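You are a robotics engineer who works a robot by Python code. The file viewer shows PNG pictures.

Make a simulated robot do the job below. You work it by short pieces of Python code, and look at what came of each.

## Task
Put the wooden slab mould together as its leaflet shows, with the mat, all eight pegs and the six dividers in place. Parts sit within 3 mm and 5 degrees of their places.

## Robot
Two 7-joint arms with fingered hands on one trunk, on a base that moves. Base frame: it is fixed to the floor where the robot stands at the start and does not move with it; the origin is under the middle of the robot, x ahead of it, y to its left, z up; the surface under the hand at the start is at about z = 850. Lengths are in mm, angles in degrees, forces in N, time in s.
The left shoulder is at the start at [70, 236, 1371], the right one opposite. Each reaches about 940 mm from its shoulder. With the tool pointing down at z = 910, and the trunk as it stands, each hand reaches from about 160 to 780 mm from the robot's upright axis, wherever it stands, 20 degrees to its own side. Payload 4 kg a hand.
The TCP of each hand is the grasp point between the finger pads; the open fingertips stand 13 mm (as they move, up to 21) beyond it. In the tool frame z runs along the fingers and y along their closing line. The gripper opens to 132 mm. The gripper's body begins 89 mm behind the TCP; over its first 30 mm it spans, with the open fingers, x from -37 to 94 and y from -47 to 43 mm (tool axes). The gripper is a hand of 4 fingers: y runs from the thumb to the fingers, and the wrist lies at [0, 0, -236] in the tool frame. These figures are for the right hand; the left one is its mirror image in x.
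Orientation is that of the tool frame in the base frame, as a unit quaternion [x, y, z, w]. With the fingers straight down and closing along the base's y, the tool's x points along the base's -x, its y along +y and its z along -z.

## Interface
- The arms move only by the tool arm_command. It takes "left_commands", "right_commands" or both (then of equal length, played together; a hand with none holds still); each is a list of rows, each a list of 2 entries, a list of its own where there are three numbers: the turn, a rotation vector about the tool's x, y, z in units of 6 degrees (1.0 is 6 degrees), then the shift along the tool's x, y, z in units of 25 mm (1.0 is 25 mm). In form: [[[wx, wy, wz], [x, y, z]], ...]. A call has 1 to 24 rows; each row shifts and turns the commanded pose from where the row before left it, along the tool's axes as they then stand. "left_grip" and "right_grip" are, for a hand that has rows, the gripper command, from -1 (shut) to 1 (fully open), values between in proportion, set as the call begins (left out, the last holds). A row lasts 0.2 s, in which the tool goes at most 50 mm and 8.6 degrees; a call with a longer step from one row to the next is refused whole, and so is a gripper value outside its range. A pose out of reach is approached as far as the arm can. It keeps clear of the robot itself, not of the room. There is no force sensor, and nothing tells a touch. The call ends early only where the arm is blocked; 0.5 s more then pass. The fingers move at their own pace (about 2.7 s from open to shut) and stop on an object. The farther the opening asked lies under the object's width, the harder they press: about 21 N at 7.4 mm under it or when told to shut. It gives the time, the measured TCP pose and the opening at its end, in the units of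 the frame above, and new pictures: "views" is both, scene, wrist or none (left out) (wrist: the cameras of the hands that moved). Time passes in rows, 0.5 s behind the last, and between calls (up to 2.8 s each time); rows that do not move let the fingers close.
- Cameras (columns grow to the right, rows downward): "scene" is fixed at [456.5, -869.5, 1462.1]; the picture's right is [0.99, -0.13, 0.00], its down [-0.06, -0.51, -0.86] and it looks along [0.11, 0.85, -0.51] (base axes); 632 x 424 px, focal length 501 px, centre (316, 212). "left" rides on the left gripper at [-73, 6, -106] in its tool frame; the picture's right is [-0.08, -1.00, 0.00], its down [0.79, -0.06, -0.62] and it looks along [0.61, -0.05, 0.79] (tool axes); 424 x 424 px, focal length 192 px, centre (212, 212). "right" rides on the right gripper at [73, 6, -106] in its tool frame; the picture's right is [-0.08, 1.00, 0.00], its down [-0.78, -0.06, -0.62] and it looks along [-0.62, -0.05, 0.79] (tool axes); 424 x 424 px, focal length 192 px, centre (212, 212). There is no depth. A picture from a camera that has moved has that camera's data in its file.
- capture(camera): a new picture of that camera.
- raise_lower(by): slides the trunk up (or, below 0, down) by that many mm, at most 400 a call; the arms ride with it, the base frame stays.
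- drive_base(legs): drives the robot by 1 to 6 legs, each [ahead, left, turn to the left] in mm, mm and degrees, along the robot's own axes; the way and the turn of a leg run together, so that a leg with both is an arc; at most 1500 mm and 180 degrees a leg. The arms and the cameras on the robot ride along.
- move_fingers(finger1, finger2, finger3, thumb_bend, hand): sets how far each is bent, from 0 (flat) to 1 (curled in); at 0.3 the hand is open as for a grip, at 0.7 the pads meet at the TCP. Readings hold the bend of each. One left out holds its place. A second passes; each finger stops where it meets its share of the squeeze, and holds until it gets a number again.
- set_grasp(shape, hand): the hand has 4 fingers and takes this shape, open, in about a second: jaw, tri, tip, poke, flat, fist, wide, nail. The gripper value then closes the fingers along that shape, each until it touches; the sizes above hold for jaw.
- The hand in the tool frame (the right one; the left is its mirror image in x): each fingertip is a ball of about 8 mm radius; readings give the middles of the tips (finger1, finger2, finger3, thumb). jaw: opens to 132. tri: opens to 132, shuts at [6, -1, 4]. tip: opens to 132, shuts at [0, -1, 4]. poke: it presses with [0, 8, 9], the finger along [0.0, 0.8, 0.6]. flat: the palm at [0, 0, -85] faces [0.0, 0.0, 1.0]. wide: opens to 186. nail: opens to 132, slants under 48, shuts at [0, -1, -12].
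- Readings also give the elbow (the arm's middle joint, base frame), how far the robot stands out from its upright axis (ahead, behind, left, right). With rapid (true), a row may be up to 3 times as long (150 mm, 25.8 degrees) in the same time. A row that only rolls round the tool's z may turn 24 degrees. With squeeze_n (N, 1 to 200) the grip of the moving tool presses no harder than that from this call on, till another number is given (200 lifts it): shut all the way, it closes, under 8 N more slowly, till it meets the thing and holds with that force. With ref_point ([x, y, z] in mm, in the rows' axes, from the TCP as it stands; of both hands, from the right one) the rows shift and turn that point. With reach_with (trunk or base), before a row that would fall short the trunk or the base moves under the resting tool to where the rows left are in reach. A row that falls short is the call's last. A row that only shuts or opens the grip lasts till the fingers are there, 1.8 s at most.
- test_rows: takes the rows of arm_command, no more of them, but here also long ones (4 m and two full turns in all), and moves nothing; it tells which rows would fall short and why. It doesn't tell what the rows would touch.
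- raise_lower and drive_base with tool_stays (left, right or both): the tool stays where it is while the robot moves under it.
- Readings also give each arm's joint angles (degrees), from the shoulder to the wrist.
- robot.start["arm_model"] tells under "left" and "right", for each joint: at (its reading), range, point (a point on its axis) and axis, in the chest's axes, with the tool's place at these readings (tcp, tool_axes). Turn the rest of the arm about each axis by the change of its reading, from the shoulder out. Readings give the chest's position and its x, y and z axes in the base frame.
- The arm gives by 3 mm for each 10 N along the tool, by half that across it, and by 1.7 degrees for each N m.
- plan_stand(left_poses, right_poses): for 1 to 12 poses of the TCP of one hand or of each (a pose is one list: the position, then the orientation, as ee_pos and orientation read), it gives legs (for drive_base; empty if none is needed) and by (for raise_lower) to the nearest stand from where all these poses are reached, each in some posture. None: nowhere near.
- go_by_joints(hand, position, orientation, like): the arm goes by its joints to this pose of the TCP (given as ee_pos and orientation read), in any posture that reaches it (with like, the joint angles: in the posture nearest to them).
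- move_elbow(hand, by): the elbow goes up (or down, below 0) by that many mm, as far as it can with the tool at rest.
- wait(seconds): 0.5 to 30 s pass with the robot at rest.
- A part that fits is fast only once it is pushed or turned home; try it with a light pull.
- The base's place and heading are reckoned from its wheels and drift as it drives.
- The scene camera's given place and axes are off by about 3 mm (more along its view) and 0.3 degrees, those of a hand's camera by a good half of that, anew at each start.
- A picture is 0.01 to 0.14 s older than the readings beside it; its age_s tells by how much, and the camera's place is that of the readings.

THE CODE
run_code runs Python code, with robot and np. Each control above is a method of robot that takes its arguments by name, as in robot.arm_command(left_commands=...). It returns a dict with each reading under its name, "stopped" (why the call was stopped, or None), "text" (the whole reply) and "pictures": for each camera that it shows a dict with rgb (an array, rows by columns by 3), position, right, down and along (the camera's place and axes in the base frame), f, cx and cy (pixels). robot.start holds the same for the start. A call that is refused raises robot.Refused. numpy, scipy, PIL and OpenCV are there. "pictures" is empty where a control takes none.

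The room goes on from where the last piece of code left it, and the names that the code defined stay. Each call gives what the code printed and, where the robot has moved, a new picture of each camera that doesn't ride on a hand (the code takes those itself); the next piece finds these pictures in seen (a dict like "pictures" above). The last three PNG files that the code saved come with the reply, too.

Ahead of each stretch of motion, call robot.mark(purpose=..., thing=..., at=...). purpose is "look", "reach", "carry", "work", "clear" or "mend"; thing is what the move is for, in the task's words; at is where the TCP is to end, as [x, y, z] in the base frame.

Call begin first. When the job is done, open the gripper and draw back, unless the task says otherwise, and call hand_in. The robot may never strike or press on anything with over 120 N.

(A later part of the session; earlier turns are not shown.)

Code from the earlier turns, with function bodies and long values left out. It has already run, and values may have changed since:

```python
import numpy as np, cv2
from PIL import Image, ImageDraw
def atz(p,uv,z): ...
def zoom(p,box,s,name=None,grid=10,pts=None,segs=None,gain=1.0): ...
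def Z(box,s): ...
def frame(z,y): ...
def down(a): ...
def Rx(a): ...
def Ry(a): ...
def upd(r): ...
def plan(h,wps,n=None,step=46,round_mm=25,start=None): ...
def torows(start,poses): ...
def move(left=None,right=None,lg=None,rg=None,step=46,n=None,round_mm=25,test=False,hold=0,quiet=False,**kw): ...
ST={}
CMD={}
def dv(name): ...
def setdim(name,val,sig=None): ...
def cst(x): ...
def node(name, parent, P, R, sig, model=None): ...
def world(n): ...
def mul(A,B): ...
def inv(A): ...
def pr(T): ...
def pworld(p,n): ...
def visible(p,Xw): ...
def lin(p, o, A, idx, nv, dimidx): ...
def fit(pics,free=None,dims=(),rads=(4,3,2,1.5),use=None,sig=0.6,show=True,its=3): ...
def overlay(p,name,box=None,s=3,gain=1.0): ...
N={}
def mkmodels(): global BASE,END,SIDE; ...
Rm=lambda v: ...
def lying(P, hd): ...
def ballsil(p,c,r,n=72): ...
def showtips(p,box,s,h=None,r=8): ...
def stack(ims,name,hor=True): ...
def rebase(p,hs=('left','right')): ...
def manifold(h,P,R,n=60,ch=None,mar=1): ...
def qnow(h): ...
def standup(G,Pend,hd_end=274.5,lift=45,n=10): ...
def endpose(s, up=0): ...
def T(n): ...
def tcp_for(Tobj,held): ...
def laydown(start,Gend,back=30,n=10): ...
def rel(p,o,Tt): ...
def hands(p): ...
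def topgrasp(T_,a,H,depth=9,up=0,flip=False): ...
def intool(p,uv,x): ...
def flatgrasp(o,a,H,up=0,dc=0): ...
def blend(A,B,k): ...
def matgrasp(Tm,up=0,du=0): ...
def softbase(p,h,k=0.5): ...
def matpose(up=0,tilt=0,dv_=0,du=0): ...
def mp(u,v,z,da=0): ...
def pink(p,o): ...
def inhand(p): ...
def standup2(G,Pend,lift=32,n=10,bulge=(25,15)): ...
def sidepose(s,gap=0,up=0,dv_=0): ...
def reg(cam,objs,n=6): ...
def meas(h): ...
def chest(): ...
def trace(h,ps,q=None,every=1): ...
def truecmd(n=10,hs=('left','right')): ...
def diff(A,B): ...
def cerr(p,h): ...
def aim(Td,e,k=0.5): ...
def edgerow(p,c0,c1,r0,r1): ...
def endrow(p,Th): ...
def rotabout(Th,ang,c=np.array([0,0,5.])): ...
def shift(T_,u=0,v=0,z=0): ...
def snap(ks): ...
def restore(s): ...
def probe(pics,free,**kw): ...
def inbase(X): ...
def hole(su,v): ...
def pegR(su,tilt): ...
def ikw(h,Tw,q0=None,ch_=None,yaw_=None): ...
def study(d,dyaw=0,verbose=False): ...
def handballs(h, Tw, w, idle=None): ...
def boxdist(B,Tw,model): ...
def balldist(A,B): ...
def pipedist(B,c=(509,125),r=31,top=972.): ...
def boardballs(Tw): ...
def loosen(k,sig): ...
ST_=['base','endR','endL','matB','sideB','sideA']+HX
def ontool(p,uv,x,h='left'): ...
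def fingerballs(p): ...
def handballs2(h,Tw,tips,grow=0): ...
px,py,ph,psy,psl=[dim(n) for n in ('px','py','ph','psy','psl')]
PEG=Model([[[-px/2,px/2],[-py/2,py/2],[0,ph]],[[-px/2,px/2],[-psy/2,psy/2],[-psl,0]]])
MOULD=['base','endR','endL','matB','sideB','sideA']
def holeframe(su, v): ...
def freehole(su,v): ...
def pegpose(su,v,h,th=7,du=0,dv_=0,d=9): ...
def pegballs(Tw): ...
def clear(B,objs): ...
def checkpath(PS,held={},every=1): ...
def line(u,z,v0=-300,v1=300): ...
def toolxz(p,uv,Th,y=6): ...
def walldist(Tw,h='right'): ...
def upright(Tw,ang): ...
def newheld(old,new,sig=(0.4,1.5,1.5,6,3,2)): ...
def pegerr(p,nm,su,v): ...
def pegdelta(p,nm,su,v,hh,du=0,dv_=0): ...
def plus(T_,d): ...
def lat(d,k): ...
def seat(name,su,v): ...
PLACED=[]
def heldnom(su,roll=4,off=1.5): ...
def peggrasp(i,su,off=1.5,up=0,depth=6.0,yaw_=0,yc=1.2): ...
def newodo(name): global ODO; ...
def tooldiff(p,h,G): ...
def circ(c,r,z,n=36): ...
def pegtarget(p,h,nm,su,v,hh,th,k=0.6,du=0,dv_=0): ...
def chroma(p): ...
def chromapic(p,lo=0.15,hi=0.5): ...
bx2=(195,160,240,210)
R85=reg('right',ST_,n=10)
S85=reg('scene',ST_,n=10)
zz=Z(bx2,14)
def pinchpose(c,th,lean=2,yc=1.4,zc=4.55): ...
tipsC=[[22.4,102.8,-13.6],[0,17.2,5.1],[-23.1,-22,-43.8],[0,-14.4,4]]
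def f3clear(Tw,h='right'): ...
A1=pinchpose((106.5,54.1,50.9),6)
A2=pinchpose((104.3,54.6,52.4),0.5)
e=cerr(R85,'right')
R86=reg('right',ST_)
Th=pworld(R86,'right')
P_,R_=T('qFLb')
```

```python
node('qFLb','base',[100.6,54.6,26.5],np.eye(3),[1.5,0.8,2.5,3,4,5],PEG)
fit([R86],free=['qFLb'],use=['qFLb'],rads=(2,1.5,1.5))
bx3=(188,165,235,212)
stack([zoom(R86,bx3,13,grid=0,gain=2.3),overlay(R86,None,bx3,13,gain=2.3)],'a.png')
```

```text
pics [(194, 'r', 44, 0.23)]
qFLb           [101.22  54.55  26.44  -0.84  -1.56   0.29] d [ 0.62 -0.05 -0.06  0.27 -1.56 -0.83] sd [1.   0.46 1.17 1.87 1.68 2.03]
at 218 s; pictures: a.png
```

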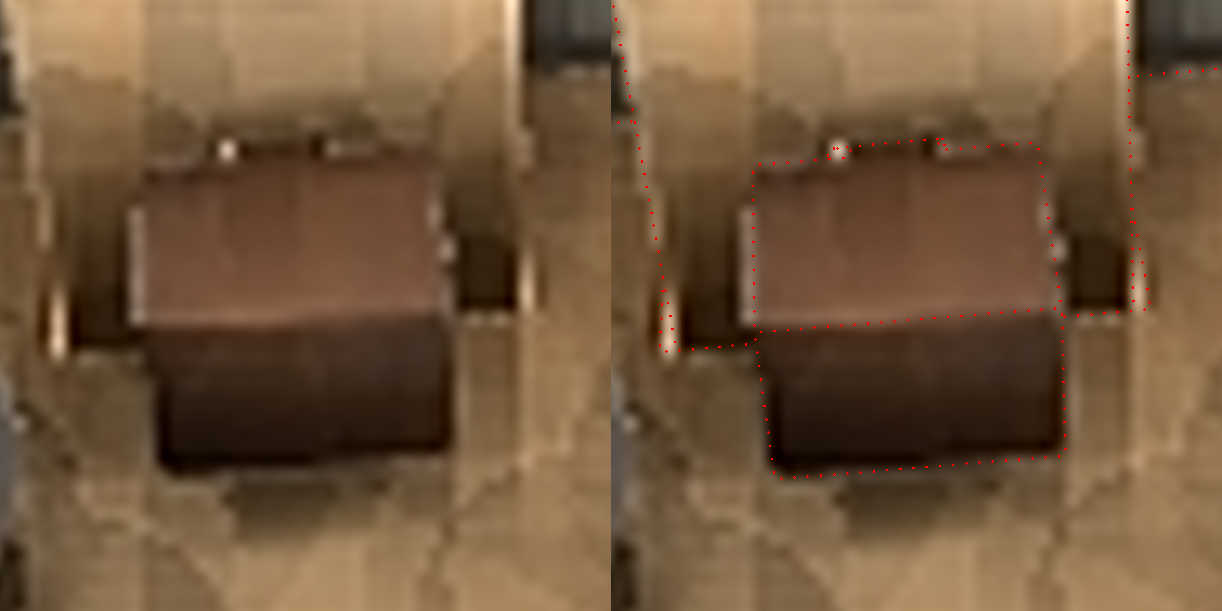

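```python
_pd=pipedist
def pipedist(B): return _pd(B,top=963.)
for su in (-1,1):
    for v in (128,-128): print(su,v,np.round(freehole(su,v),2))
l0=CMD['left']; r0=CMD['right']
GL=peggrasp(0,-1,off=1.8); GR=peggrasp(5,1,off=1.8)
GLh=plus(GL,[0,0,26]); GRh=plus(GR,[0,0,26])
wl=[plus(l0,[-6,0,26]),(l0[0]+[-16,20,66],blend(l0,GL,0.2)[1]),(np.array([545,275,972.]),blend(l0,GL,0.7)[1]),(GL[0]+[70,-22,42],GL[1]),GLh]
wr=[upright(plus(r0,[2,0,26]),-2),upright(plus(r0,[0,2,66]),-5),(np.array([600,345,972.]),GR[1]),(GR[0]+[25,-8,50],GR[1]),GRh]
PS=move(left=wl,right=wr,test=True,step=44,round_mm=20); checkpath(PS); print([round(walldist(T_),1) for T_ in PS['right'][:4]])
```

```text
-1 128 [ 94.07  92.1  107.45]
-1 -128 [ 93.66  92.1  107.45]
1 128 [ 93.92  92.1  107.45]
1 -128 [ 94.66  92.1  107.45]
12 rows: right hand would fall short: row 11, 12 (row 11: the arm would meet the other arm; short by 4.0 mm and 0.0 degrees; another posture of the arm reaches the last pose; with reach_with the robot looks for a place from which the rows are in reach)
left fingertips at the last pose, as now bent (base frame): [[287.0, 260.0, 933.0], [303.0, 342.0, 913.0], [321.0, 392.0, 962.0], [298.0, 393.0, 915.0]]
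right fingertips at the last pose, as now bent (base frame): [[525.0, 283.0, 932.0], [496.0, 356.0, 914.0], [468.0, 403.0, 963.0], [491.0, 408.0, 915.0]]
 | l [603. 144. 923.] sideA 3.0 pipe 43 | r [811. 266. 921.] sideB 4.1 pipe 264 | L-R 164
 | l [595. 155. 955.] sideA 16.2 pipe 48 | r [810. 267. 953.] sideB 13.7 pipe 264 | L-R 162
 | l [581. 188. 972.] sideA 37.7 pipe 42 | r [785. 277. 971.] sideB 28.5 pipe 247 | L-R 138
 | l [564. 229. 972.] sideA 48.7 pipe 25 | r [748. 290. 972.] endL 30.2 pipe 221 | L-R 109
 | l [546. 268. 972.] endL 53.8 pipe 24 | r [711. 304. 972.] endL 28.8 pipe 199 | L-R 82
 | l [509. 289. 964.] endL 73.7 pipe 28 | r [674. 318. 972.] endL 29.6 pipe 179 | L-R 79
 | l [470. 305. 956.] peg4 59.1 pipe 54 | r [637. 331. 972.] endL 32.1 pipe 154 | L-R 81
 | l [430. 320. 948.] peg3 43.1 pipe 90 | r [600. 345. 971.] sideA 28.3 pipe 134 | L-R 82
 | l [390. 336. 939.] peg3 38.1 pipe 130 | r [565. 358. 960.] endL 32.4 pipe 120 | L-R 85
 | l [350. 350. 930.] holder 38.7 pipe 171 | r [530. 371. 947.] endL 46.4 pipe 116 | L-R 90
 | l [317. 361. 923.] peg0 19.9 pipe 204 | r [505. 380. 930.] peg5 25.2 pipe 118 | L-R 97
 | l [301. 366. 919.] peg0 14.4 pipe 220 | r [494. 383. 919.] peg5 17.6 pipe 120 | L-R 102
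[np.float64(8.3), np.float64(13.2), np.float64(40.8), np.float64(76.8)]
at 218 s; pictures: scene
```

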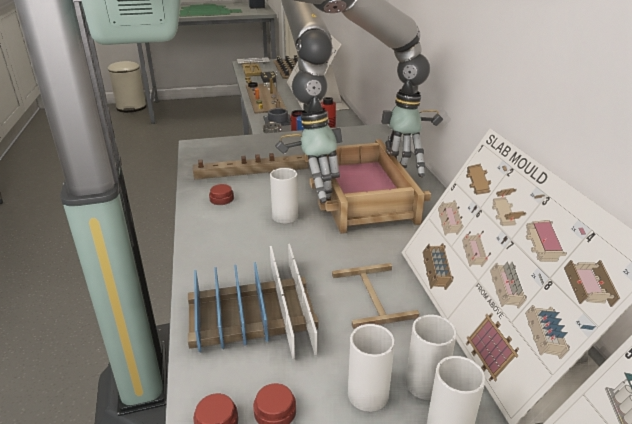

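```python
def tilted(G,ang,c=(0,0,4.6)):
    Hh=world('holder')[1]; R=Hh@Ry(ang)@Hh.T@G[1]; return G[0]+G[1]@c-R@c,R
GR=tilted(peggrasp(5,1,off=1.6),4); GRh=plus(GR,[0,0,26])
wr=[upright(plus(r0,[2,0,26]),-2),upright(plus(r0,[0,2,66]),-4),(np.array([600,345,972.]),GR[1]),(GR[0]+[25,-8,50],GR[1]),GRh]
PS=move(left=wl,right=wr,test=True,step=44,round_mm=20)
PS=move(left=wl+[GL,plus(GL,[0,0,40])],right=wr+[GR,plus(GR,[0,0,40])],test=True,step=44,round_mm=5)
def testposes(L,Rr):
    a={}
    if L: a['left_commands']=torows(CMD['left'],L)
    if Rr: a['right_commands']=torows(CMD['right'],Rr)
    print(robot.test_rows(**a)['text'].split('\n')[0])
PS=move(left=wl,right=wr,test=True,step=44,round_mm=20)
testposes(PS['left']+[GL,plus(GL,[0,0,40])],PS['right']+[GR,plus(GR,[0,0,40])])
```

```text
12 rows: right hand would fall short: row 12 (row 12: the arm would meet the other arm; short by 5.0 mm and 0.0 degrees; another posture of the arm reaches the last pose; with reach_with the robot looks for a place from which the rows are in reach)
left fingertips at the last pose, as now bent (base frame): [[287.0, 260.0, 933.0], [303.0, 342.0, 913.0], [321.0, 392.0, 962.0], [298.0, 393.0, 915.0]]
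right fingertips at the last pose, as now bent (base frame): [[526.0, 283.0, 930.0], [495.0, 356.0, 914.0], [471.0, 403.0, 964.0], [490.0, 408.0, 915.0]]
14 rows: left hand would fall short: row 12 (row 12: the arm would meet the robot's body; short by 26.0 mm and 0.0 degrees; another posture of the arm reaches the last pose; with reach_with the robot looks for a place from which the rows are in reach)
right hand would fall short: row 13 (row 13: the arm would meet the other arm; short by 14.0 mm and 0.0 degrees; another posture of the arm reaches the last pose; with reach_with the robot looks for a place from which the rows are in reach)
left fingertips at the last pose, as now bent (base frame): [[287.0, 260.0, 947.0], [303.0, 342.0, 927.0], [321.0, 392.0, 976.0], [298.0, 393.0, 929.0]]
right fingertips at the last pose, as now bent (base frame): [[526.0, 283.0, 945.0], [495.0, 357.0, 928.0], [471.0, 404.0, 979.0], [491.0, 408.0, 929.0]]
12 rows: right hand would fall short: row 12 (row 12: the arm would meet the other arm; short by 5.0 mm and 0.0 degrees; another posture of the arm reaches the last pose; with reach_with the robot looks for a place from which the rows are in reach)
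left fingertips at the last pose, as now bent (base frame): [[287.0, 260.0, 933.0], [303.0, 342.0, 913.0], [321.0, 392.0, 962.0], [298.0, 393.0, 915.0]]
right fingertips at the last pose, as now bent (base frame): [[526.0, 283.0, 930.0], [495.0, 356.0, 914.0], [471.0, 403.0, 964.0], [490.0, 408.0, 915.0]]
every row is in reach
at 218 s; pictures: scene
```

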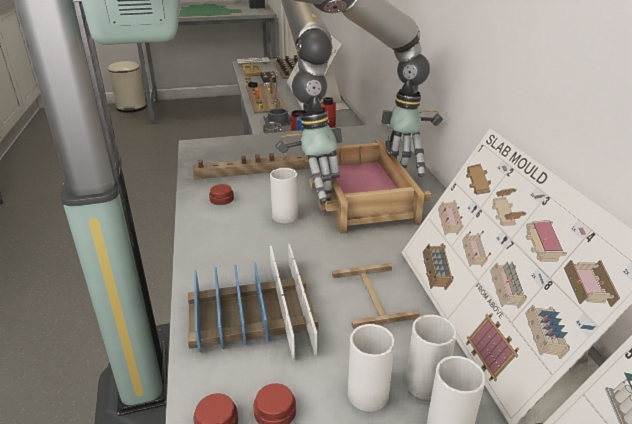

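```python
wr=[upright(plus(r0,[2,0,26]),-2),upright(plus(r0,[0,2,66]),-5),(np.array([770,280,985.]),pegR(1,0))]
for ang in (0,4,8):
    GL=tilted(peggrasp(0,-1,off=2.0),ang); GLh=plus(GL,[0,0,24])
    wl=[plus(l0,[-6,0,26]),(l0[0]+[-16,20,66],blend(l0,GL,0.2)[1]),(np.array([545,275,972.]),blend(l0,GL,0.7)[1]),(GL[0]+[70,-12,36],GL[1]),GLh]
    pl_=plan('left',wl,12,44,20); pr2=plan('right',wr,12,44,20)
    ex=[plus(GL,[0,0,z]) for z in (12,0,10,20,30,38)]+[plus(GL,[30,-4,50]),plus(GL,[70,-10,56])]
    print(ang); testposes(pl_+ex,pr2+[pr2[-1]]*len(ex))
ch=np.array(ST['chest position'],float); yaw=ST['robot x, y, heading'][2]
for roll in (2,5):
    print('FLe',ikw('right',mul(pegpose(1,128,-20,th=1.5),inv(heldnom(1,roll)))),ikw('right',mul(pegpose(1,128,25,th=1.5),inv(heldnom(1,roll)))))
for i in (3,4): print('  peg',i,ikw('right',peggrasp(i,-1,up=0),[80,-14,-113,85,-69,-8,-77]),ikw('right',peggrasp(i,-1,up=60),[80,-14,-113,85,-69,-8,-77]))
```

```text
0
left hand would fall short: row 11, 12, 17, 18 (row 11: the arm would meet the robot's body; short by 6.0 mm and 0.0 degrees; another posture of the arm reaches the last pose; with reach_with the robot looks for a place from which the rows are in reach)
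4
left hand would fall short: row 17, 18 (row 17: the arm would meet the robot's body; short by 5.0 mm and 0.0 degrees; another posture of the arm reaches the last pose; with reach_with the robot looks for a place from which the rows are in reach)
8
every row is in reach
FLe ([81, -13, -129, 33, -63, 25, -120], 0.0) ([87, -10, -125, 42, -66, 23, -118], 0.0)
FLe ([79, -19, -138, 26, -63, 32, -119], 0.0) ([86, -14, -129, 35, -68, 26, -120], 0.0)
  peg 3 ([72, -13, -120, 100, -68, -21, -63], 0.0) ([78, -12, -114, 108, -73, -17, -56], 0.0)
  peg 4 ([74, -10, -119, 97, -66, -19, -69], 0.0) ([80, -9, -113, 104, -72, -15, -63], 0.0)
at 218 s; pictures: scene
```

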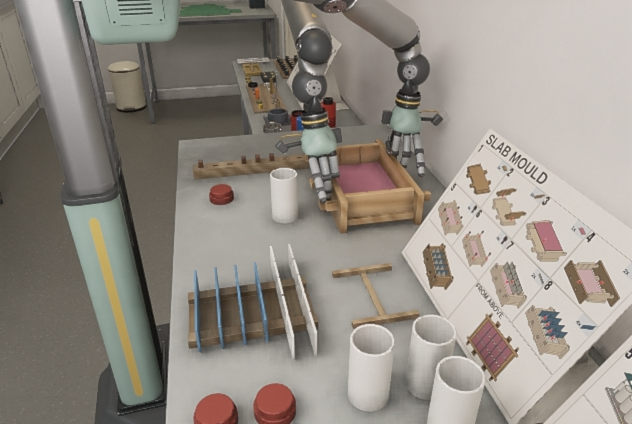

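```python
GL=tilted(peggrasp(0,-1,off=1.8),9); GLh=plus(GL,[0,0,24])
wl=[plus(l0,[-6,0,26]),(l0[0]+[-16,20,66],blend(l0,GL,0.2)[1]),(np.array([545,275,972.]),blend(l0,GL,0.7)[1]),(GL[0]+[70,-12,38],GL[1]),GLh]
PS={'left':plan('left',wl,12,44,20),'right':plan('right',wr,12,44,20)}; checkpath(PS,every=2)
robot.mark(purpose='reach',thing='peg',at=GL[0].tolist())
move(left=wl,right=wr,n=12,round_mm=20)
L87=reg('left',ST_); R87=reg('right',ST_); S87=reg('scene',ST_)
for k in PLACED: loosen(k,[0.7,0.5,0.6,2,2,3])
for k in ('sideA','sideB'): loosen(k,[0.7,0.5,0.1,0.1,0.5,0.2])
fit([L87,R87,S87],free=hands(L87)+PLACED+['sideA','sideB','endL','endR','peg0'],show=True)
print(cerr(L87,'left'))
stack([overlay(L87,None,(0,0,424,340),2),overlay(R87,None,(0,0,424,340),2)],'a.png')
```

```text
| l [603. 144. 923.] sideA 3.0 pipe 43 | r [810. 266. 909.] sideB 3.2 pipe 264 | L-R 166
 | l [581. 189. 972.] sideA 38.0 pipe 43 | r [811. 266. 928.] sideB 4.4 pipe 264 | L-R 164
 | l [546. 269. 972.] endL 54.1 pipe 26 | r [811. 267. 948.] sideB 10.4 pipe 264 | L-R 169
 | l [471. 309. 955.] peg4 55.8 pipe 55 | r [807. 268. 968.] sideB 26.2 pipe 263 | L-R 226
 | l [393. 344. 936.] peg3 34.0 pipe 131 | r [790. 274. 978.] sideB 35.3 pipe 251 | L-R 279
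 | l [319. 363. 921.] peg0 19.4 pipe 202 | r [774. 279. 984.] sideB 42.0 pipe 239 | L-R 335
 | l [302. 366. 917.] peg0 12.8 pipe 218 | r [770. 280. 985.] sideB 43.9 pipe 237 | L-R 348
left pos [302.26 368.01 917.3 ] err [0.43 2.32 0.06] rot [ 0.08 -0.16  0.06] w 117.0 q [70, 12, -127, 134, -68, -35, 116]
right pos [768.78 278.7  984.6 ] err [-1.22 -1.3  -0.4 ] rot [-0.11 -0.   -0.35] w 116.3 q [90, 10, -115, 73, -66, 7, -111]
pics [(195, 'l', 274, 0.16), (196, 'r', 967, 0.18), (197, 's', 705, 0.18)]
left@221.30    [ 299.94  367.1   917.33    5.35    8.93 -179.98] d [-1.31 -0.78  0.55 -0.02  0.04  0.04] sd [0.13 0.11 0.27 0.1  0.09 0.05]
right@221.30   [767.66 280.17 985.48   3.88   0.03 180.  ] d [-0.58 -0.15  0.83  0.01  0.03 -0.12] sd [0.18 0.16 0.18 0.06 0.05 0.03]
qNLb           [-100.77   55.42   26.81   -1.8     0.91    0.26] d [ 0.14 -0.02 -0.    0.04  0.17  0.32] sd [0.58 0.49 0.56 1.98 1.89 2.88]
qFRb           [100.3  -55.26  26.59  -0.36  -0.39   1.73] d [ 0.21  0.13 -0.13  0.07  0.83  1.23] sd [0.36 0.36 0.51 1.4  1.35 1.26]
qNRb           [-101.21  -54.8    26.52   -0.01    2.74    0.22] d [-0.05  0.09  0.2  -0.04 -0.15  0.03] sd [0.57 0.49 0.53 1.85 1.87 2.85]
qFLb           [101.48  54.5   26.47  -0.76  -0.65   0.67] d [ 0.26 -0.05  0.03  0.4   0.9   0.08] sd [0.41 0.38 0.59 1.59 1.48 1.64]
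sideA          [-86.49   0.89  -0.08 -90.21   0.1    0.47] d [ 0.33  0.05 -0.   -0.02 -0.1  -0.07] sd [0.34 0.29 0.1  0.09 0.28 0.09]
sideB          [ 86.99   0.33  -0.19 -90.07  -0.03   0.37] d [ 0.47  0.49 -0.02  0.01 -0.35 -0.  ] sd [0.16 0.22 0.09 0.08 0.09 0.04]
endL           [  0.07 128.36  21.08 179.84  -0.01  -0.17] d [ 0.11  0.39  0.07  0.01 -0.01  0.  ] sd [0.25 0.2  0.18 0.13 0.09 0.09]
endR           [  -0.93 -128.04   20.94   -0.32    0.04    0.03] d [ 0.08  0.04  0.01  0.01  0.   -0.02] sd [0.58 0.39 0.18 0.15 0.09 0.24]
peg0           [-132.75    0.01   28.04   -0.11    0.25   -0.09] d [-0.27  0.01  0.04 -0.09  0.25 -0.11] sd [0.38 0.35 0.91 1.35 1.08 1.32]
[-0.93  1.22  0.09  0.02 -0.06  0.11]
at 221 s; pictures: scene, a.png
```

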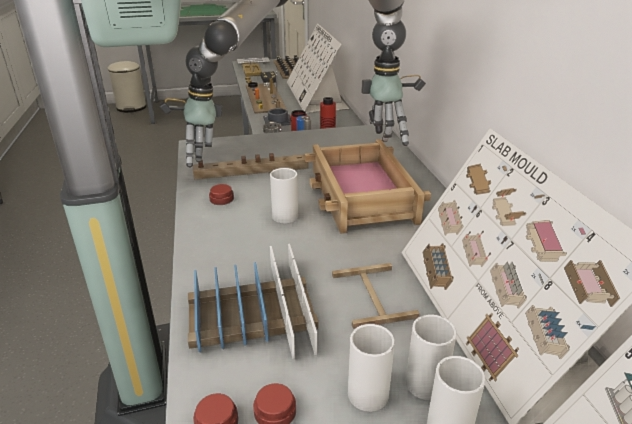

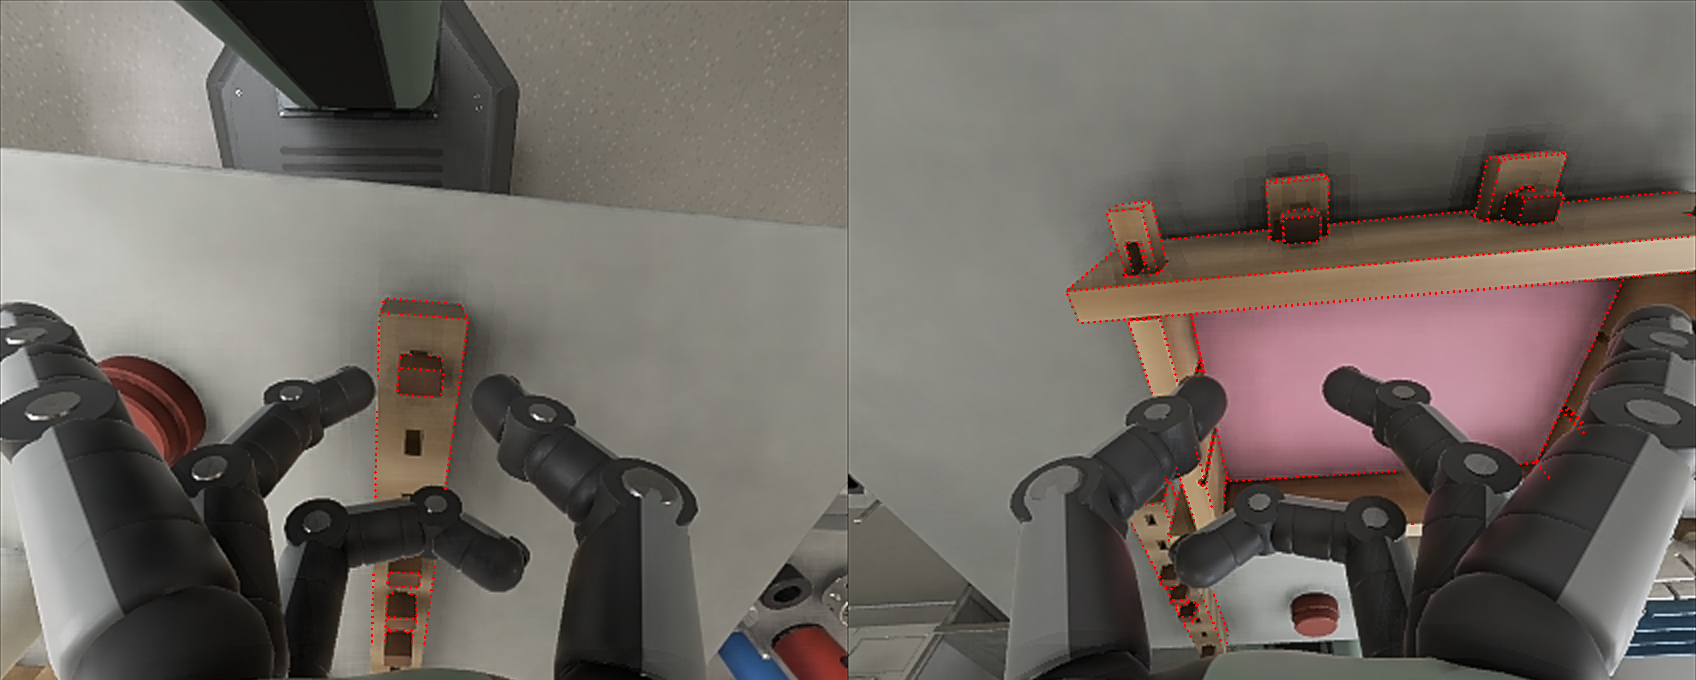

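```python
GL=tilted(peggrasp(0,-1,off=1.8,yc=0.6),9)
move(left=[aim(GL,cerr(L87,'left'),0.6)],n=3)
L88=reg('left',ST_); fit([L88],free=[L88['alias']['left']],show=True)
HL=mul(inv(pworld(L88,'left')),world('peg0')); print(pr(HL),diff(pworld(L88,'left'),GL))
d=diff(pworld(L88,'left'),GL)
if abs(d[:3]).max()<1.4:
    upd(robot.move_fingers(hand='left',finger2=0.655,thumb_bend=0.667)); print(ST['left_bend'],ST['left_fingertips'])
    node('pL','left',HL[0],HL[1],[0.5,1.5,1,5,3,3],PEG); ST_.remove('peg0'); OB=ST_+['pL']
    robot.mark(purpose='carry',thing='peg',at=tcp_for(pegpose(-1,128,-20,th=1.5),'pL')[0].tolist())
    move(left=[plus(CMD['left'],[0,0.5,30]),plus(CMD['left'],[8,0,42])],n=5,pre=1,round_mm=8)
    print(ST['left_bend'],ST['left_fingertips'])
    L89=reg('left',OB); S89=reg('scene',OB)
    fit([L89,S89],free=[L89['alias']['left'],'pL'],show=True)
    stack([overlay(L89,None,(175,140,245,220),10,gain=1.5),overlay(S89,None,(180,130,230,180),16,gain=1.2)],'a.png')
```

```text
left pos [302.76 363.71 894.4 ] err [-0.11 -0.69  1.21] rot [ 0.09 -0.19  0.12] w 117.0 q [67, 12, -128, 130, -66, -36, 111]
pics [(198, 'l', 271, 0.17)]
left@222.30    [301.83 364.68 894.37   5.34   8.89 179.97] d [-0.48  0.74  0.47 -0.    0.02  0.02] sd [0.11 0.07 0.23 0.1  0.09 0.04]
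[  3.13  -0.09  15.68   0.24   8.64 179.97] [ 0.47 -0.64  1.13 -0.02 -0.11  0.12]
[0.0, 0.65, 1.0, 0.67] [[-23.0, 104.2, -14.3], [-0.1, 16.1, 5.8], [23.7, -20.9, -43.3], [-0.4, -17.0, 3.8]]
left pos [310.16 364.5  936.2 ] err [-0.71  0.1   1.01] rot [-0.15 -0.2   0.03] w 107.8 q [72, 11, -124, 136, -71, -32, 119]
[0.0, 0.64, 1.0, 0.66] [[-23.0, 104.2, -14.3], [-0.2, 17.0, 4.8], [23.7, -20.9, -43.3], [0.0, -14.7, 1.9]]
pics [(199, 'l', 278, 0.16), (200, 's', 716, 0.17)]
left@225.20    [309.15 364.45 936.11   5.27   8.89 179.87] d [-0.53 -0.45  0.15 -0.01 -0.03  0.06] sd [0.13 0.14 0.31 0.1  0.09 0.04]
pL             [   3.63    1.35   15.05    0.31    6.17 -175.95] d [ 0.49  1.44 -0.63  4.05 -2.45 -0.45] sd [0.33 0.14 0.54 0.5  0.64 0.97]
at 225 s; pictures: scene, a.png
```

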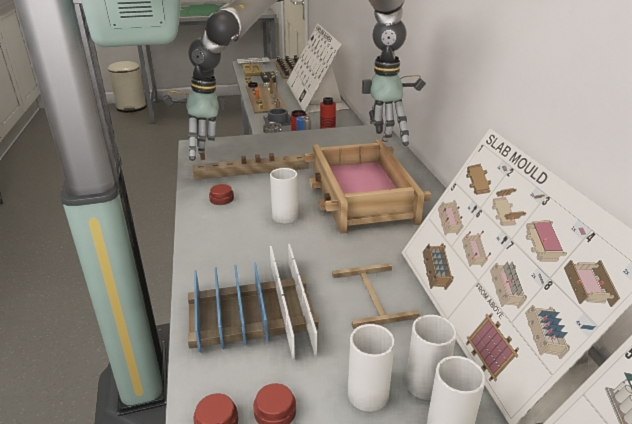

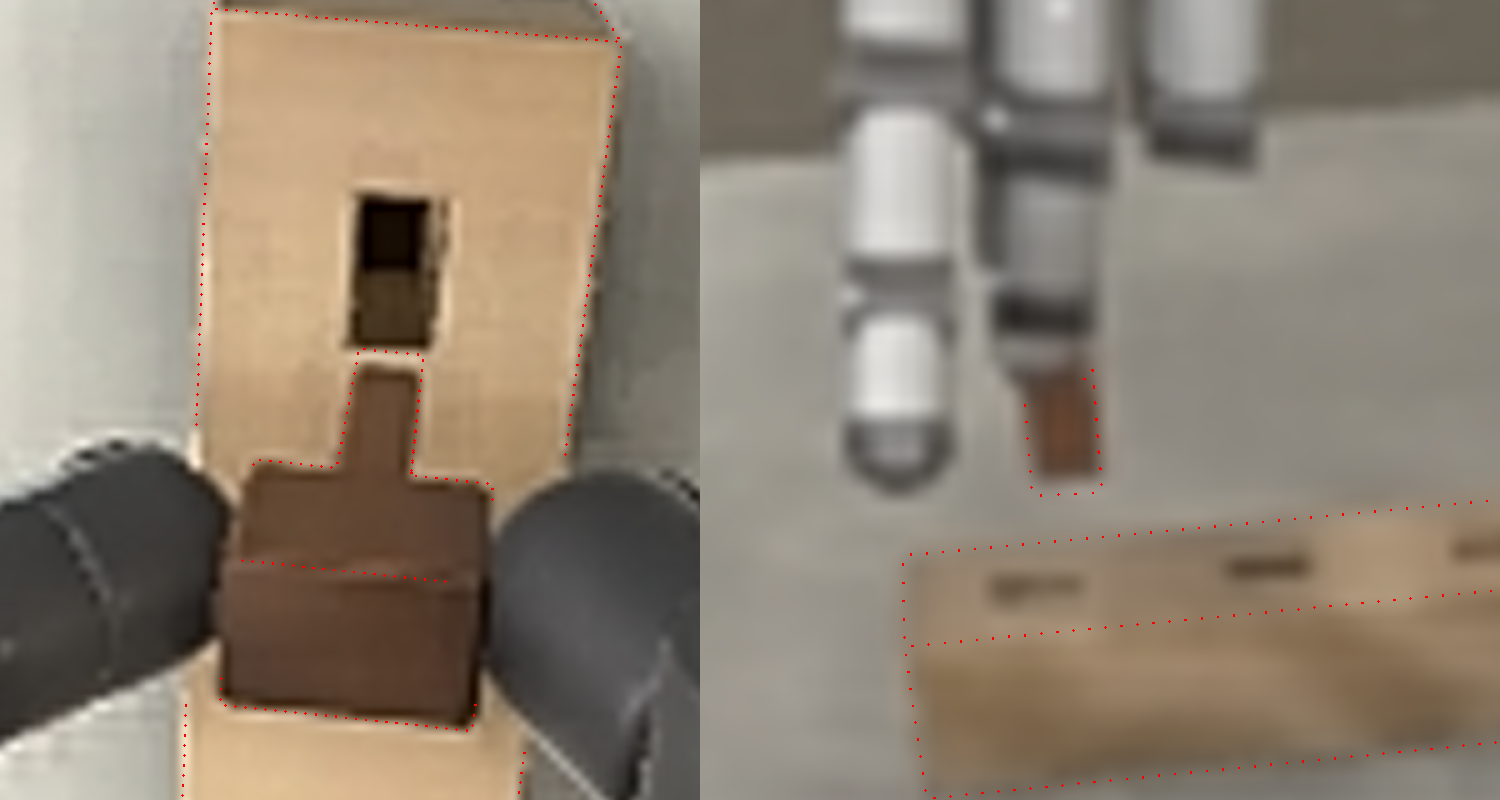

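```python
zz=Z((175,140,245,220),10)
L89['pts']=[('pL',(-px/2,-psy/2,-psl),zz(357,365)),('pL',(-px/2,psy/2,-psl),zz(421,370))]*3
N['pL']['P0']=HL[0]+[0,1.4,-0.8]; N['pL']['sig']=np.array([0.4,1.5,0.7,5,1.2,3])
fit([L89],free=['pL'],rads=(0,),its=4,show=False)
setdim('psl',24,1.5)
fit([L89,S89],free=['pL'],dims=['psl'],use=['pL'],rads=(1.2,1.2),show=True); L89['pts']=[]
stack([overlay(L89,None,(175,140,245,220),10,gain=1.5),overlay(S89,None,(180,130,230,180),16,gain=1.2)],'a.png')
```

```text
pics [(199, 'l', 56, 0.09), (200, 's', 10, 0.11)]
pL             [   3.39    1.41   14.18    0.3     8.34 -176.01] d [ 0.26  0.1  -0.7   3.97 -0.28 -0.53] sd [0.27 0.13 0.45 0.42 0.64 1.05]
psl=23.34(0.91)
at 225 s; pictures: a.png
```

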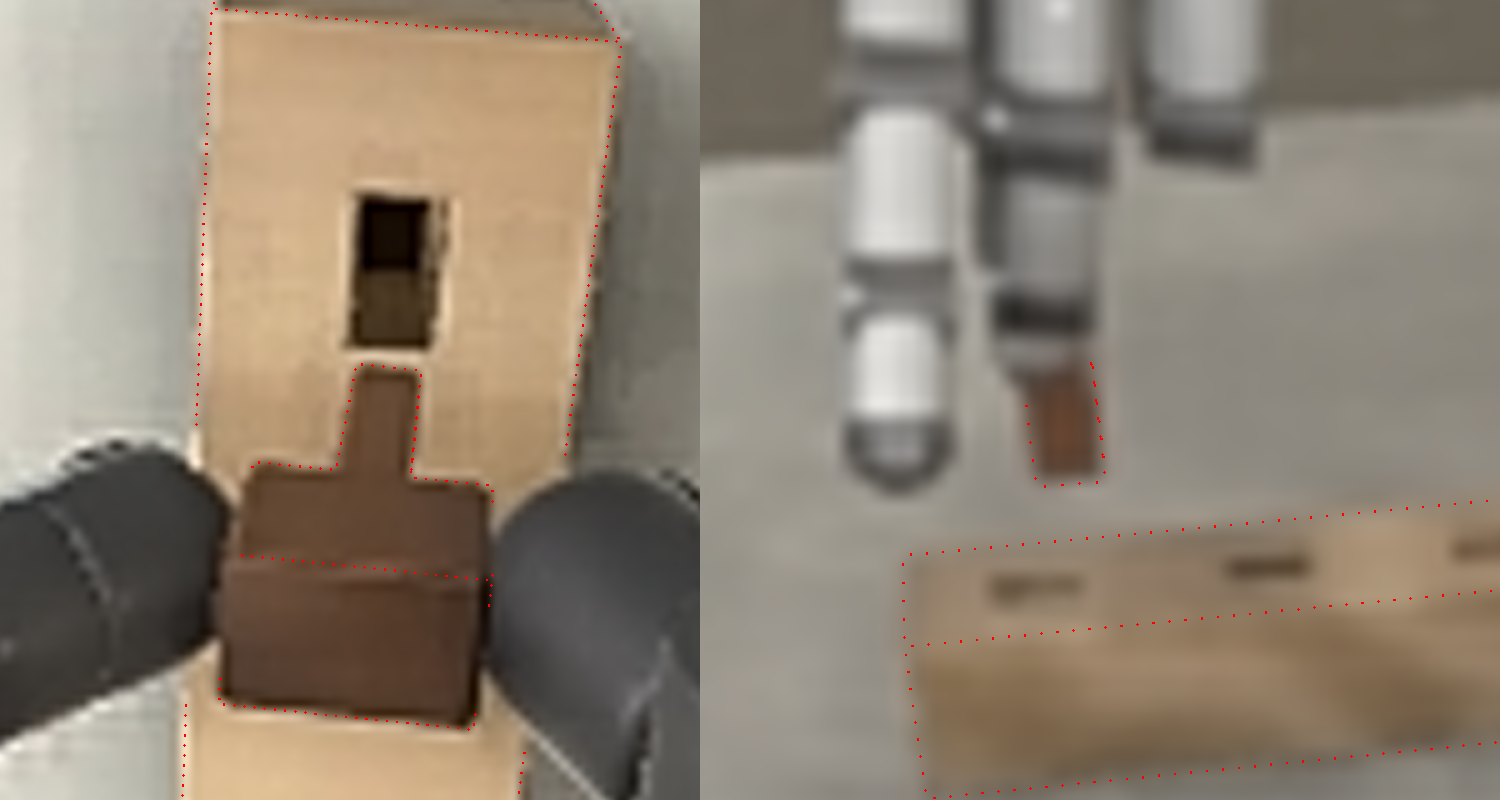

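```python
l0=CMD['left']; HLo=tcp_for(pegpose(-1,128,5,th=1,du=-0.3,d=18),'pL')
wl=[(l0[0]+[60,-8,20],l0[1]),(HLo[0]+[-40,6,18],HLo[1]),(HLo[0]+[-4,0,11],HLo[1]),HLo]
PS=move(left=wl,test=True,step=44,round_mm=14); checkpath(PS,{'left':'pL'})
for hh in (0,-14,-20,-23):
    Tw=tcp_for(pegpose(-1,128,hh,th=1,d=18),'pL'); B=handballs2('left',Tw,ST['left_fingertips']); print(hh,[clear(B[i*18:i*18+18],MOULD+PLACED) for i in range(4)])
move(left=wl,step=44,round_mm=14)
print(ST['left_bend'],ST['left_fingertips'])
L90=reg('left',OB); R90=reg('right',OB); S90=reg('scene',OB)
for k in ('sideA','endL'): loosen(k,[0.5,0.5,0.1,0.1,0.4,0.2])
fit([L90,R90,S90],free=hands(L90)+['sideA','endL'],show=True,use=MOULD+PLACED)
pegerr(L90,'pL',-1,128); print(cerr(L90,'left'),probe([L90,R90,S90],['pL'],use=['pL'],rads=(1.5,1.2)))
stack([zoom(L90,(180,130,245,215),9,grid=0,gain=1.4),overlay(L90,None,(180,130,245,215),9,gain=1.4),overlay(R90,None,(130,240,215,325),9,gain=1.4)],'a.png')
```

```text
9 rows: every row is in reach
left fingertips at the last pose, as now bent (base frame): [[581.0, 221.0, 982.0], [594.0, 307.0, 955.0], [620.0, 351.0, 998.0], [592.0, 339.0, 954.0]]
 | l [326. 362. 940.] holder 49.3 pipe 196 peg: holder 24.0 pipe 258 | L-R 323
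 | l [356. 358. 950.] holder 60.0 pipe 169 peg: holder 34.1 pipe 237 | L-R 293
 | l [395. 353. 958.] peg3 54.9 pipe 137 peg: peg3 31.0 pipe 213 | L-R 255
 | l [435. 347. 963.] peg3 57.7 pipe 108 peg: peg3 37.3 pipe 193 | L-R 218
 | l [474. 342. 967.] peg4 63.2 pipe 86 peg: peg4 46.6 pipe 178 | L-R 182
 | l [514. 336. 972.] peg5 69.8 pipe 74 peg: peg5 56.4 pipe 170 | L-R 145
 | l [553. 331. 976.] endL 53.5 pipe 76 peg: endL 28.8 pipe 169 | L-R 108
 | l [584. 326. 970.] sideA 33.1 pipe 81 peg: sideA 12.7 pipe 173 | L-R 78
 | l [594. 324. 959.] sideA 18.4 pipe 83 peg: sideA 1.6 pipe 176 | L-R 67
0 ['sideA 48.1', 'sideA 14.3', 'endL 41.5', 'sideA 13.6']
-14 ['sideA 36.6', 'sideA 3.1', 'endL 27.6', 'sideA 1.9']
-20 ['sideA 32.1', 'sideA 1.0', 'endL 21.6', 'sideA -0.5']
-23 ['sideA 30.1', 'sideA 0.4', 'endL 18.6', 'sideA -1.2']
left pos [595.92 324.45 957.  ] err [ 1.43  0.01 -1.65] rot [ 0.02  0.23 -0.17] w 108.5 q [85, 12, -113, 97, -64, 0, 79]
[0.0, 0.65, 1.0, 0.66] [[-23.0, 104.2, -14.3], [-0.2, 17.0, 4.8], [23.7, -20.9, -43.3], [0.5, -16.8, 3.1]]
pics [(201, 'l', 570, 0.2), (202, 'r', 877, 0.17), (203, 's', 533, 0.18)]
left@227.50    [593.5  324.81 957.26   3.63   7.62 176.23] d [-1.59 -0.47  0.79 -0.06  0.02 -0.14] sd [0.15 0.15 0.22 0.07 0.07 0.04]
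right@227.50   [ 768.11  280.3   985.73    3.9    -0.01 -180.  ] d [-0.3  -0.51 -0.2   0.02  0.01 -0.1 ] sd [0.07 0.15 0.15 0.06 0.04 0.02]
sideA          [-86.42   0.84  -0.07 -90.17   0.1    0.4 ] d [ 0.07 -0.05  0.01 -0.    0.07  0.04] sd [0.14 0.19 0.1  0.09 0.12 0.06]
endL           [ -0.03 128.43  21.11 179.85  -0.12  -0.15] d [-0.09  0.07  0.03 -0.02  0.1   0.01] sd [0.22 0.13 0.09 0.09 0.17 0.05]
pL tip [-101.29   -0.12    3.39] axis meets top at u 101.24 v -0.12 free 93.77..107.45 -> centre 100.61 lean u -0.8 v -0.1 yaw -0.3
[-0.07 -0.08 -1.39  0.02  0.26 -0.31] {'pL': array([-0.13,  0.65,  0.34, -1.13,  0.31,  0.23])}
at 228 s; pictures: scene, a.png
```

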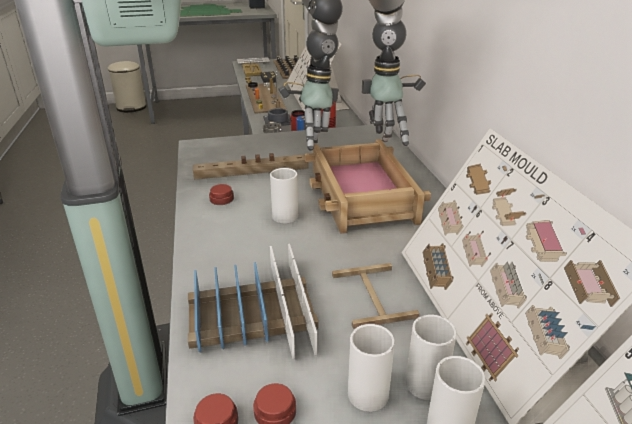

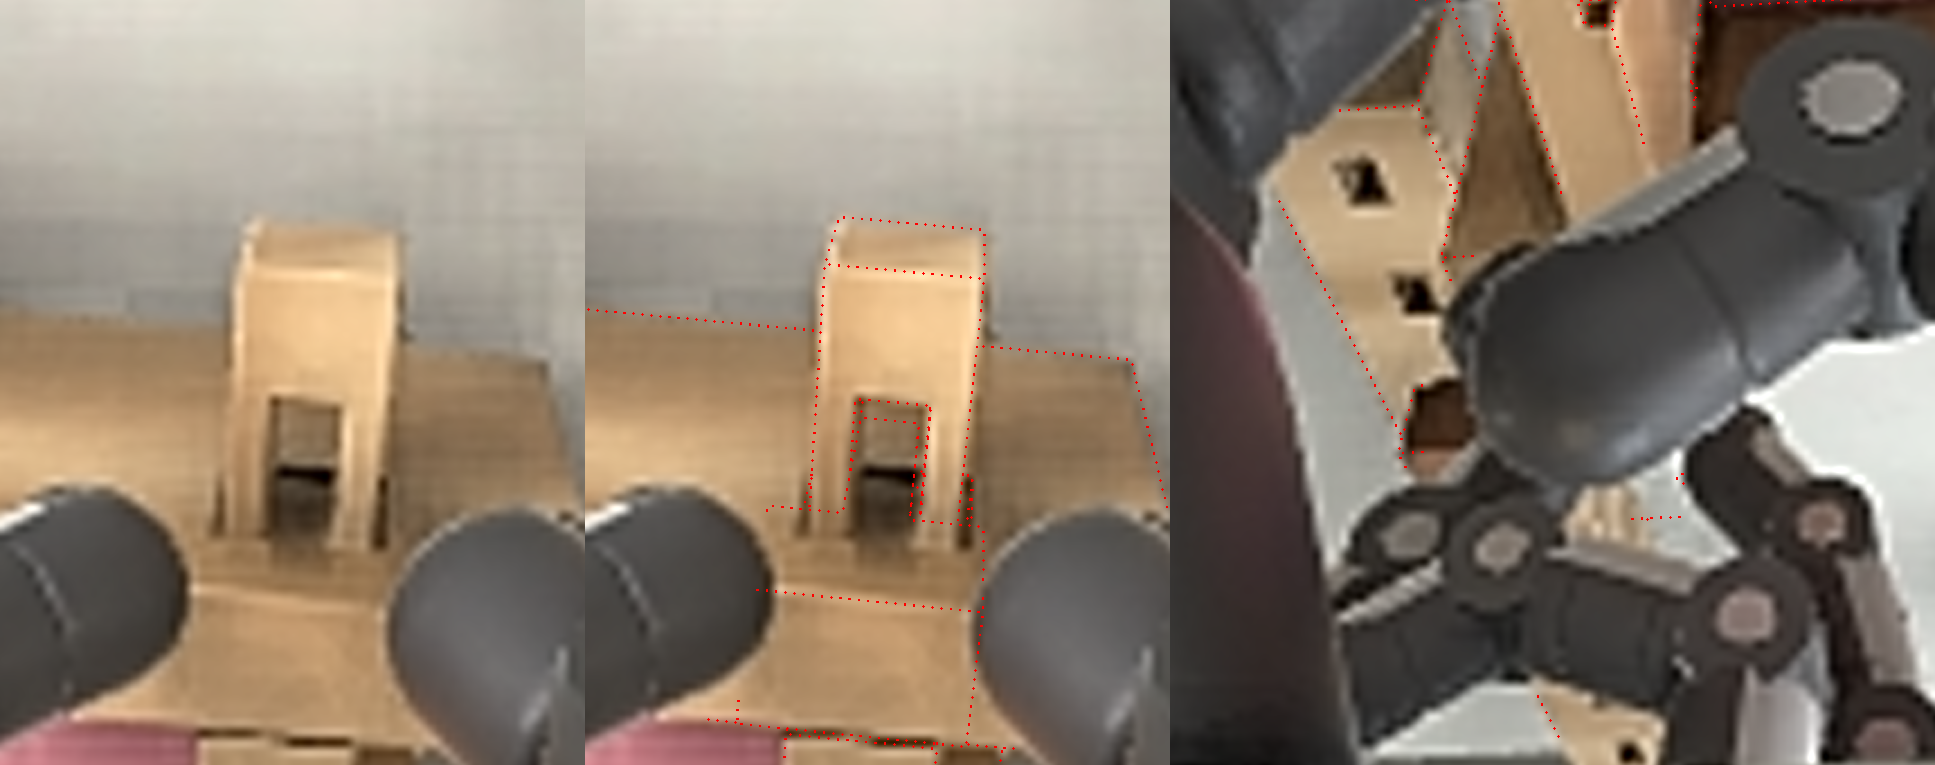

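```python
stack([zoom(S89,(170,125,350,240),5,grid=0,gain=1.2),zoom(S90,(170,125,350,240),5,grid=0,gain=1.2)],'a.png')
zoom(L90,(0,0,424,424),2,'b.png',grid=0)
d=np.abs(S90['rgb']-S87['rgb']).sum(2); Image.fromarray(np.clip(d*3,0,255).astype(np.uint8)).resize((1264,848)).save('c.png')
```

```text
at 228 s; pictures: a.png, b.png, c.png
```

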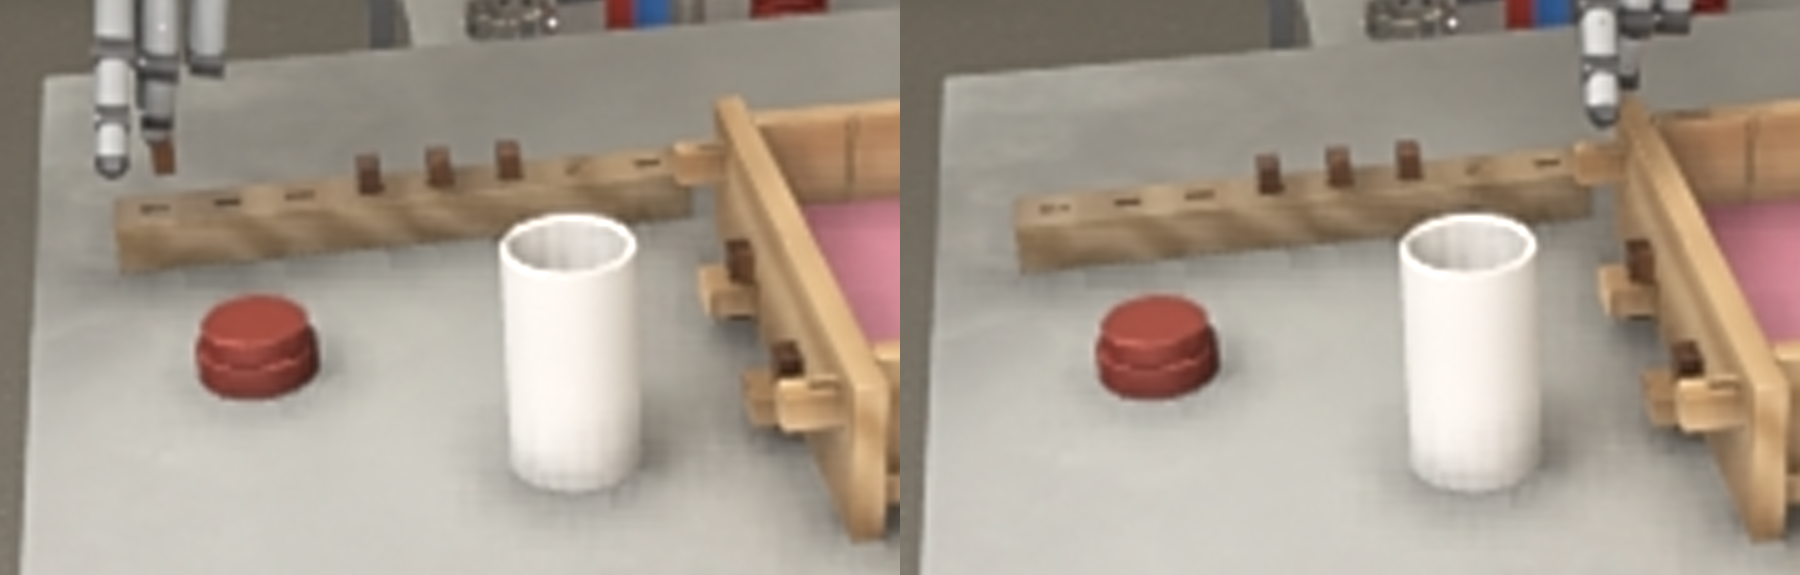

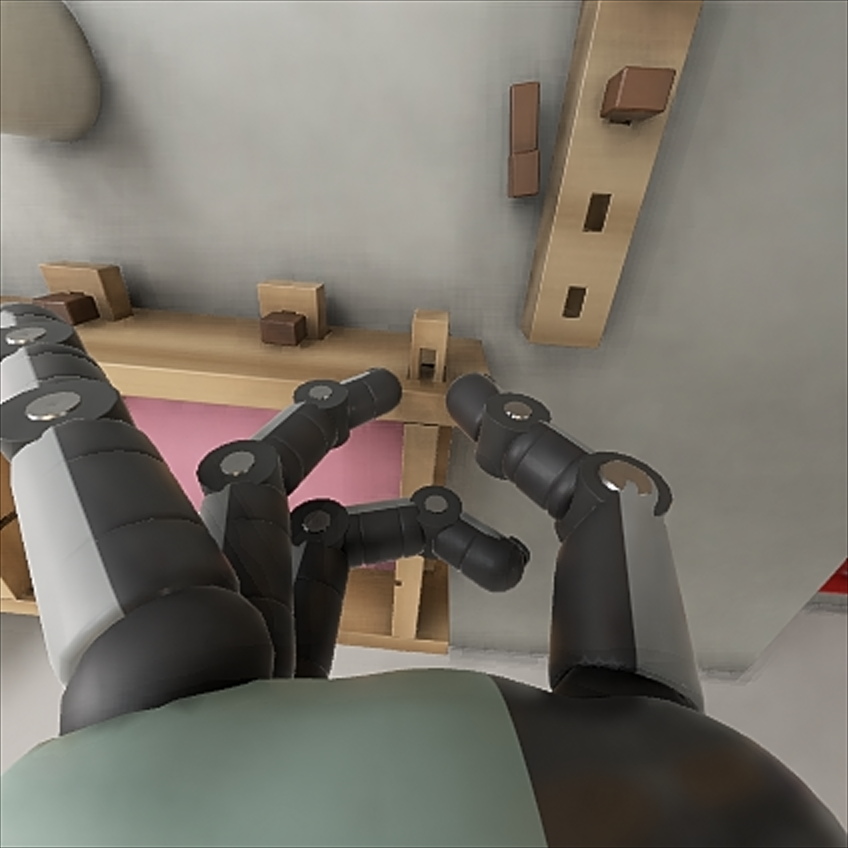

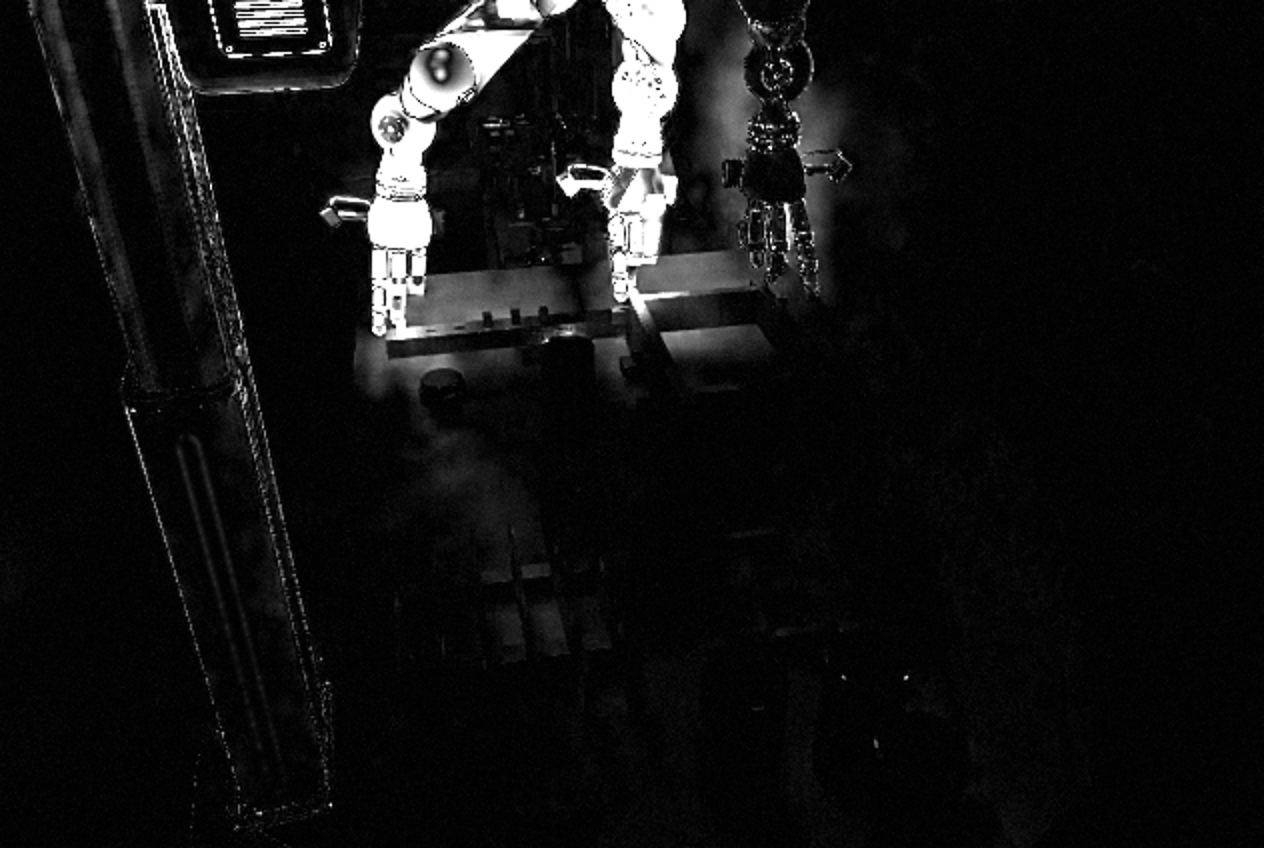

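```python
OB=ST_
for p in (L90,R90,S90): p['objs']=list(ST_)
fit([L90],free=[L90['alias']['left']],show=True)
bx4=(240,30,300,110)
zz=Z((0,0,424,424),2)
a=atz(L90,zz(525,173),850.4+17.3); b=atz(L90,zz(526,84),850.4+11.4); print(a,b)
zp=(a-b); zp[2]=0; zp/=np.linalg.norm(zp); Rp=frame(zp,[0,0,1]); 
node('pF',None,np.r_[(a-zp*8)[:2],850.4+dv('py')/2],Rp,[3,3,0.2,1,1,5],PEG)
L90['objs']=ST_+['pF']; R90['objs']=ST_+['pF']
fit([L90],free=['pF'],use=['pF'],rads=(3,2,1.5))
Hh=world('holder'); D=mul(inv(Hh),world('pF')); print(D[0],D[1],'holder half width',dv('HWd')/2)
stack([zoom(L90,bx4,10,grid=0,gain=1.3),overlay(L90,None,bx4,10,gain=1.3)],'a.png'); overlay(R90,'b.png',(100,200,260,340),6)
```

```text
pics [(201, 'l', 949, 0.2)]
left@227.50    [593.4  324.91 957.76   3.63   7.67 176.33] d [-1.69 -0.37  1.29  0.03  0.07 -0.14] sd [0.07 0.07 0.08 0.04 0.04 0.02]
[519.97 352.18 867.7 ] [489.48 344.91 861.8 ]
pics [(201, 'l', 64, 0.28)]
pF             [511.95 350.48 859.09 103.06  -0.58  90.61] d [-0.24  0.16  0.02  0.42  0.73 -0.33] sd [0.15 0.14 0.2  0.82 0.83 0.54]
[ 73.63 -32.9    8.73] [[-0.14  0.01  0.99]
 [ 0.99 -0.01  0.14]
 [ 0.01  1.   -0.01]] holder half width 17.689368719839816
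at 228 s; pictures: a.png, b.png
```

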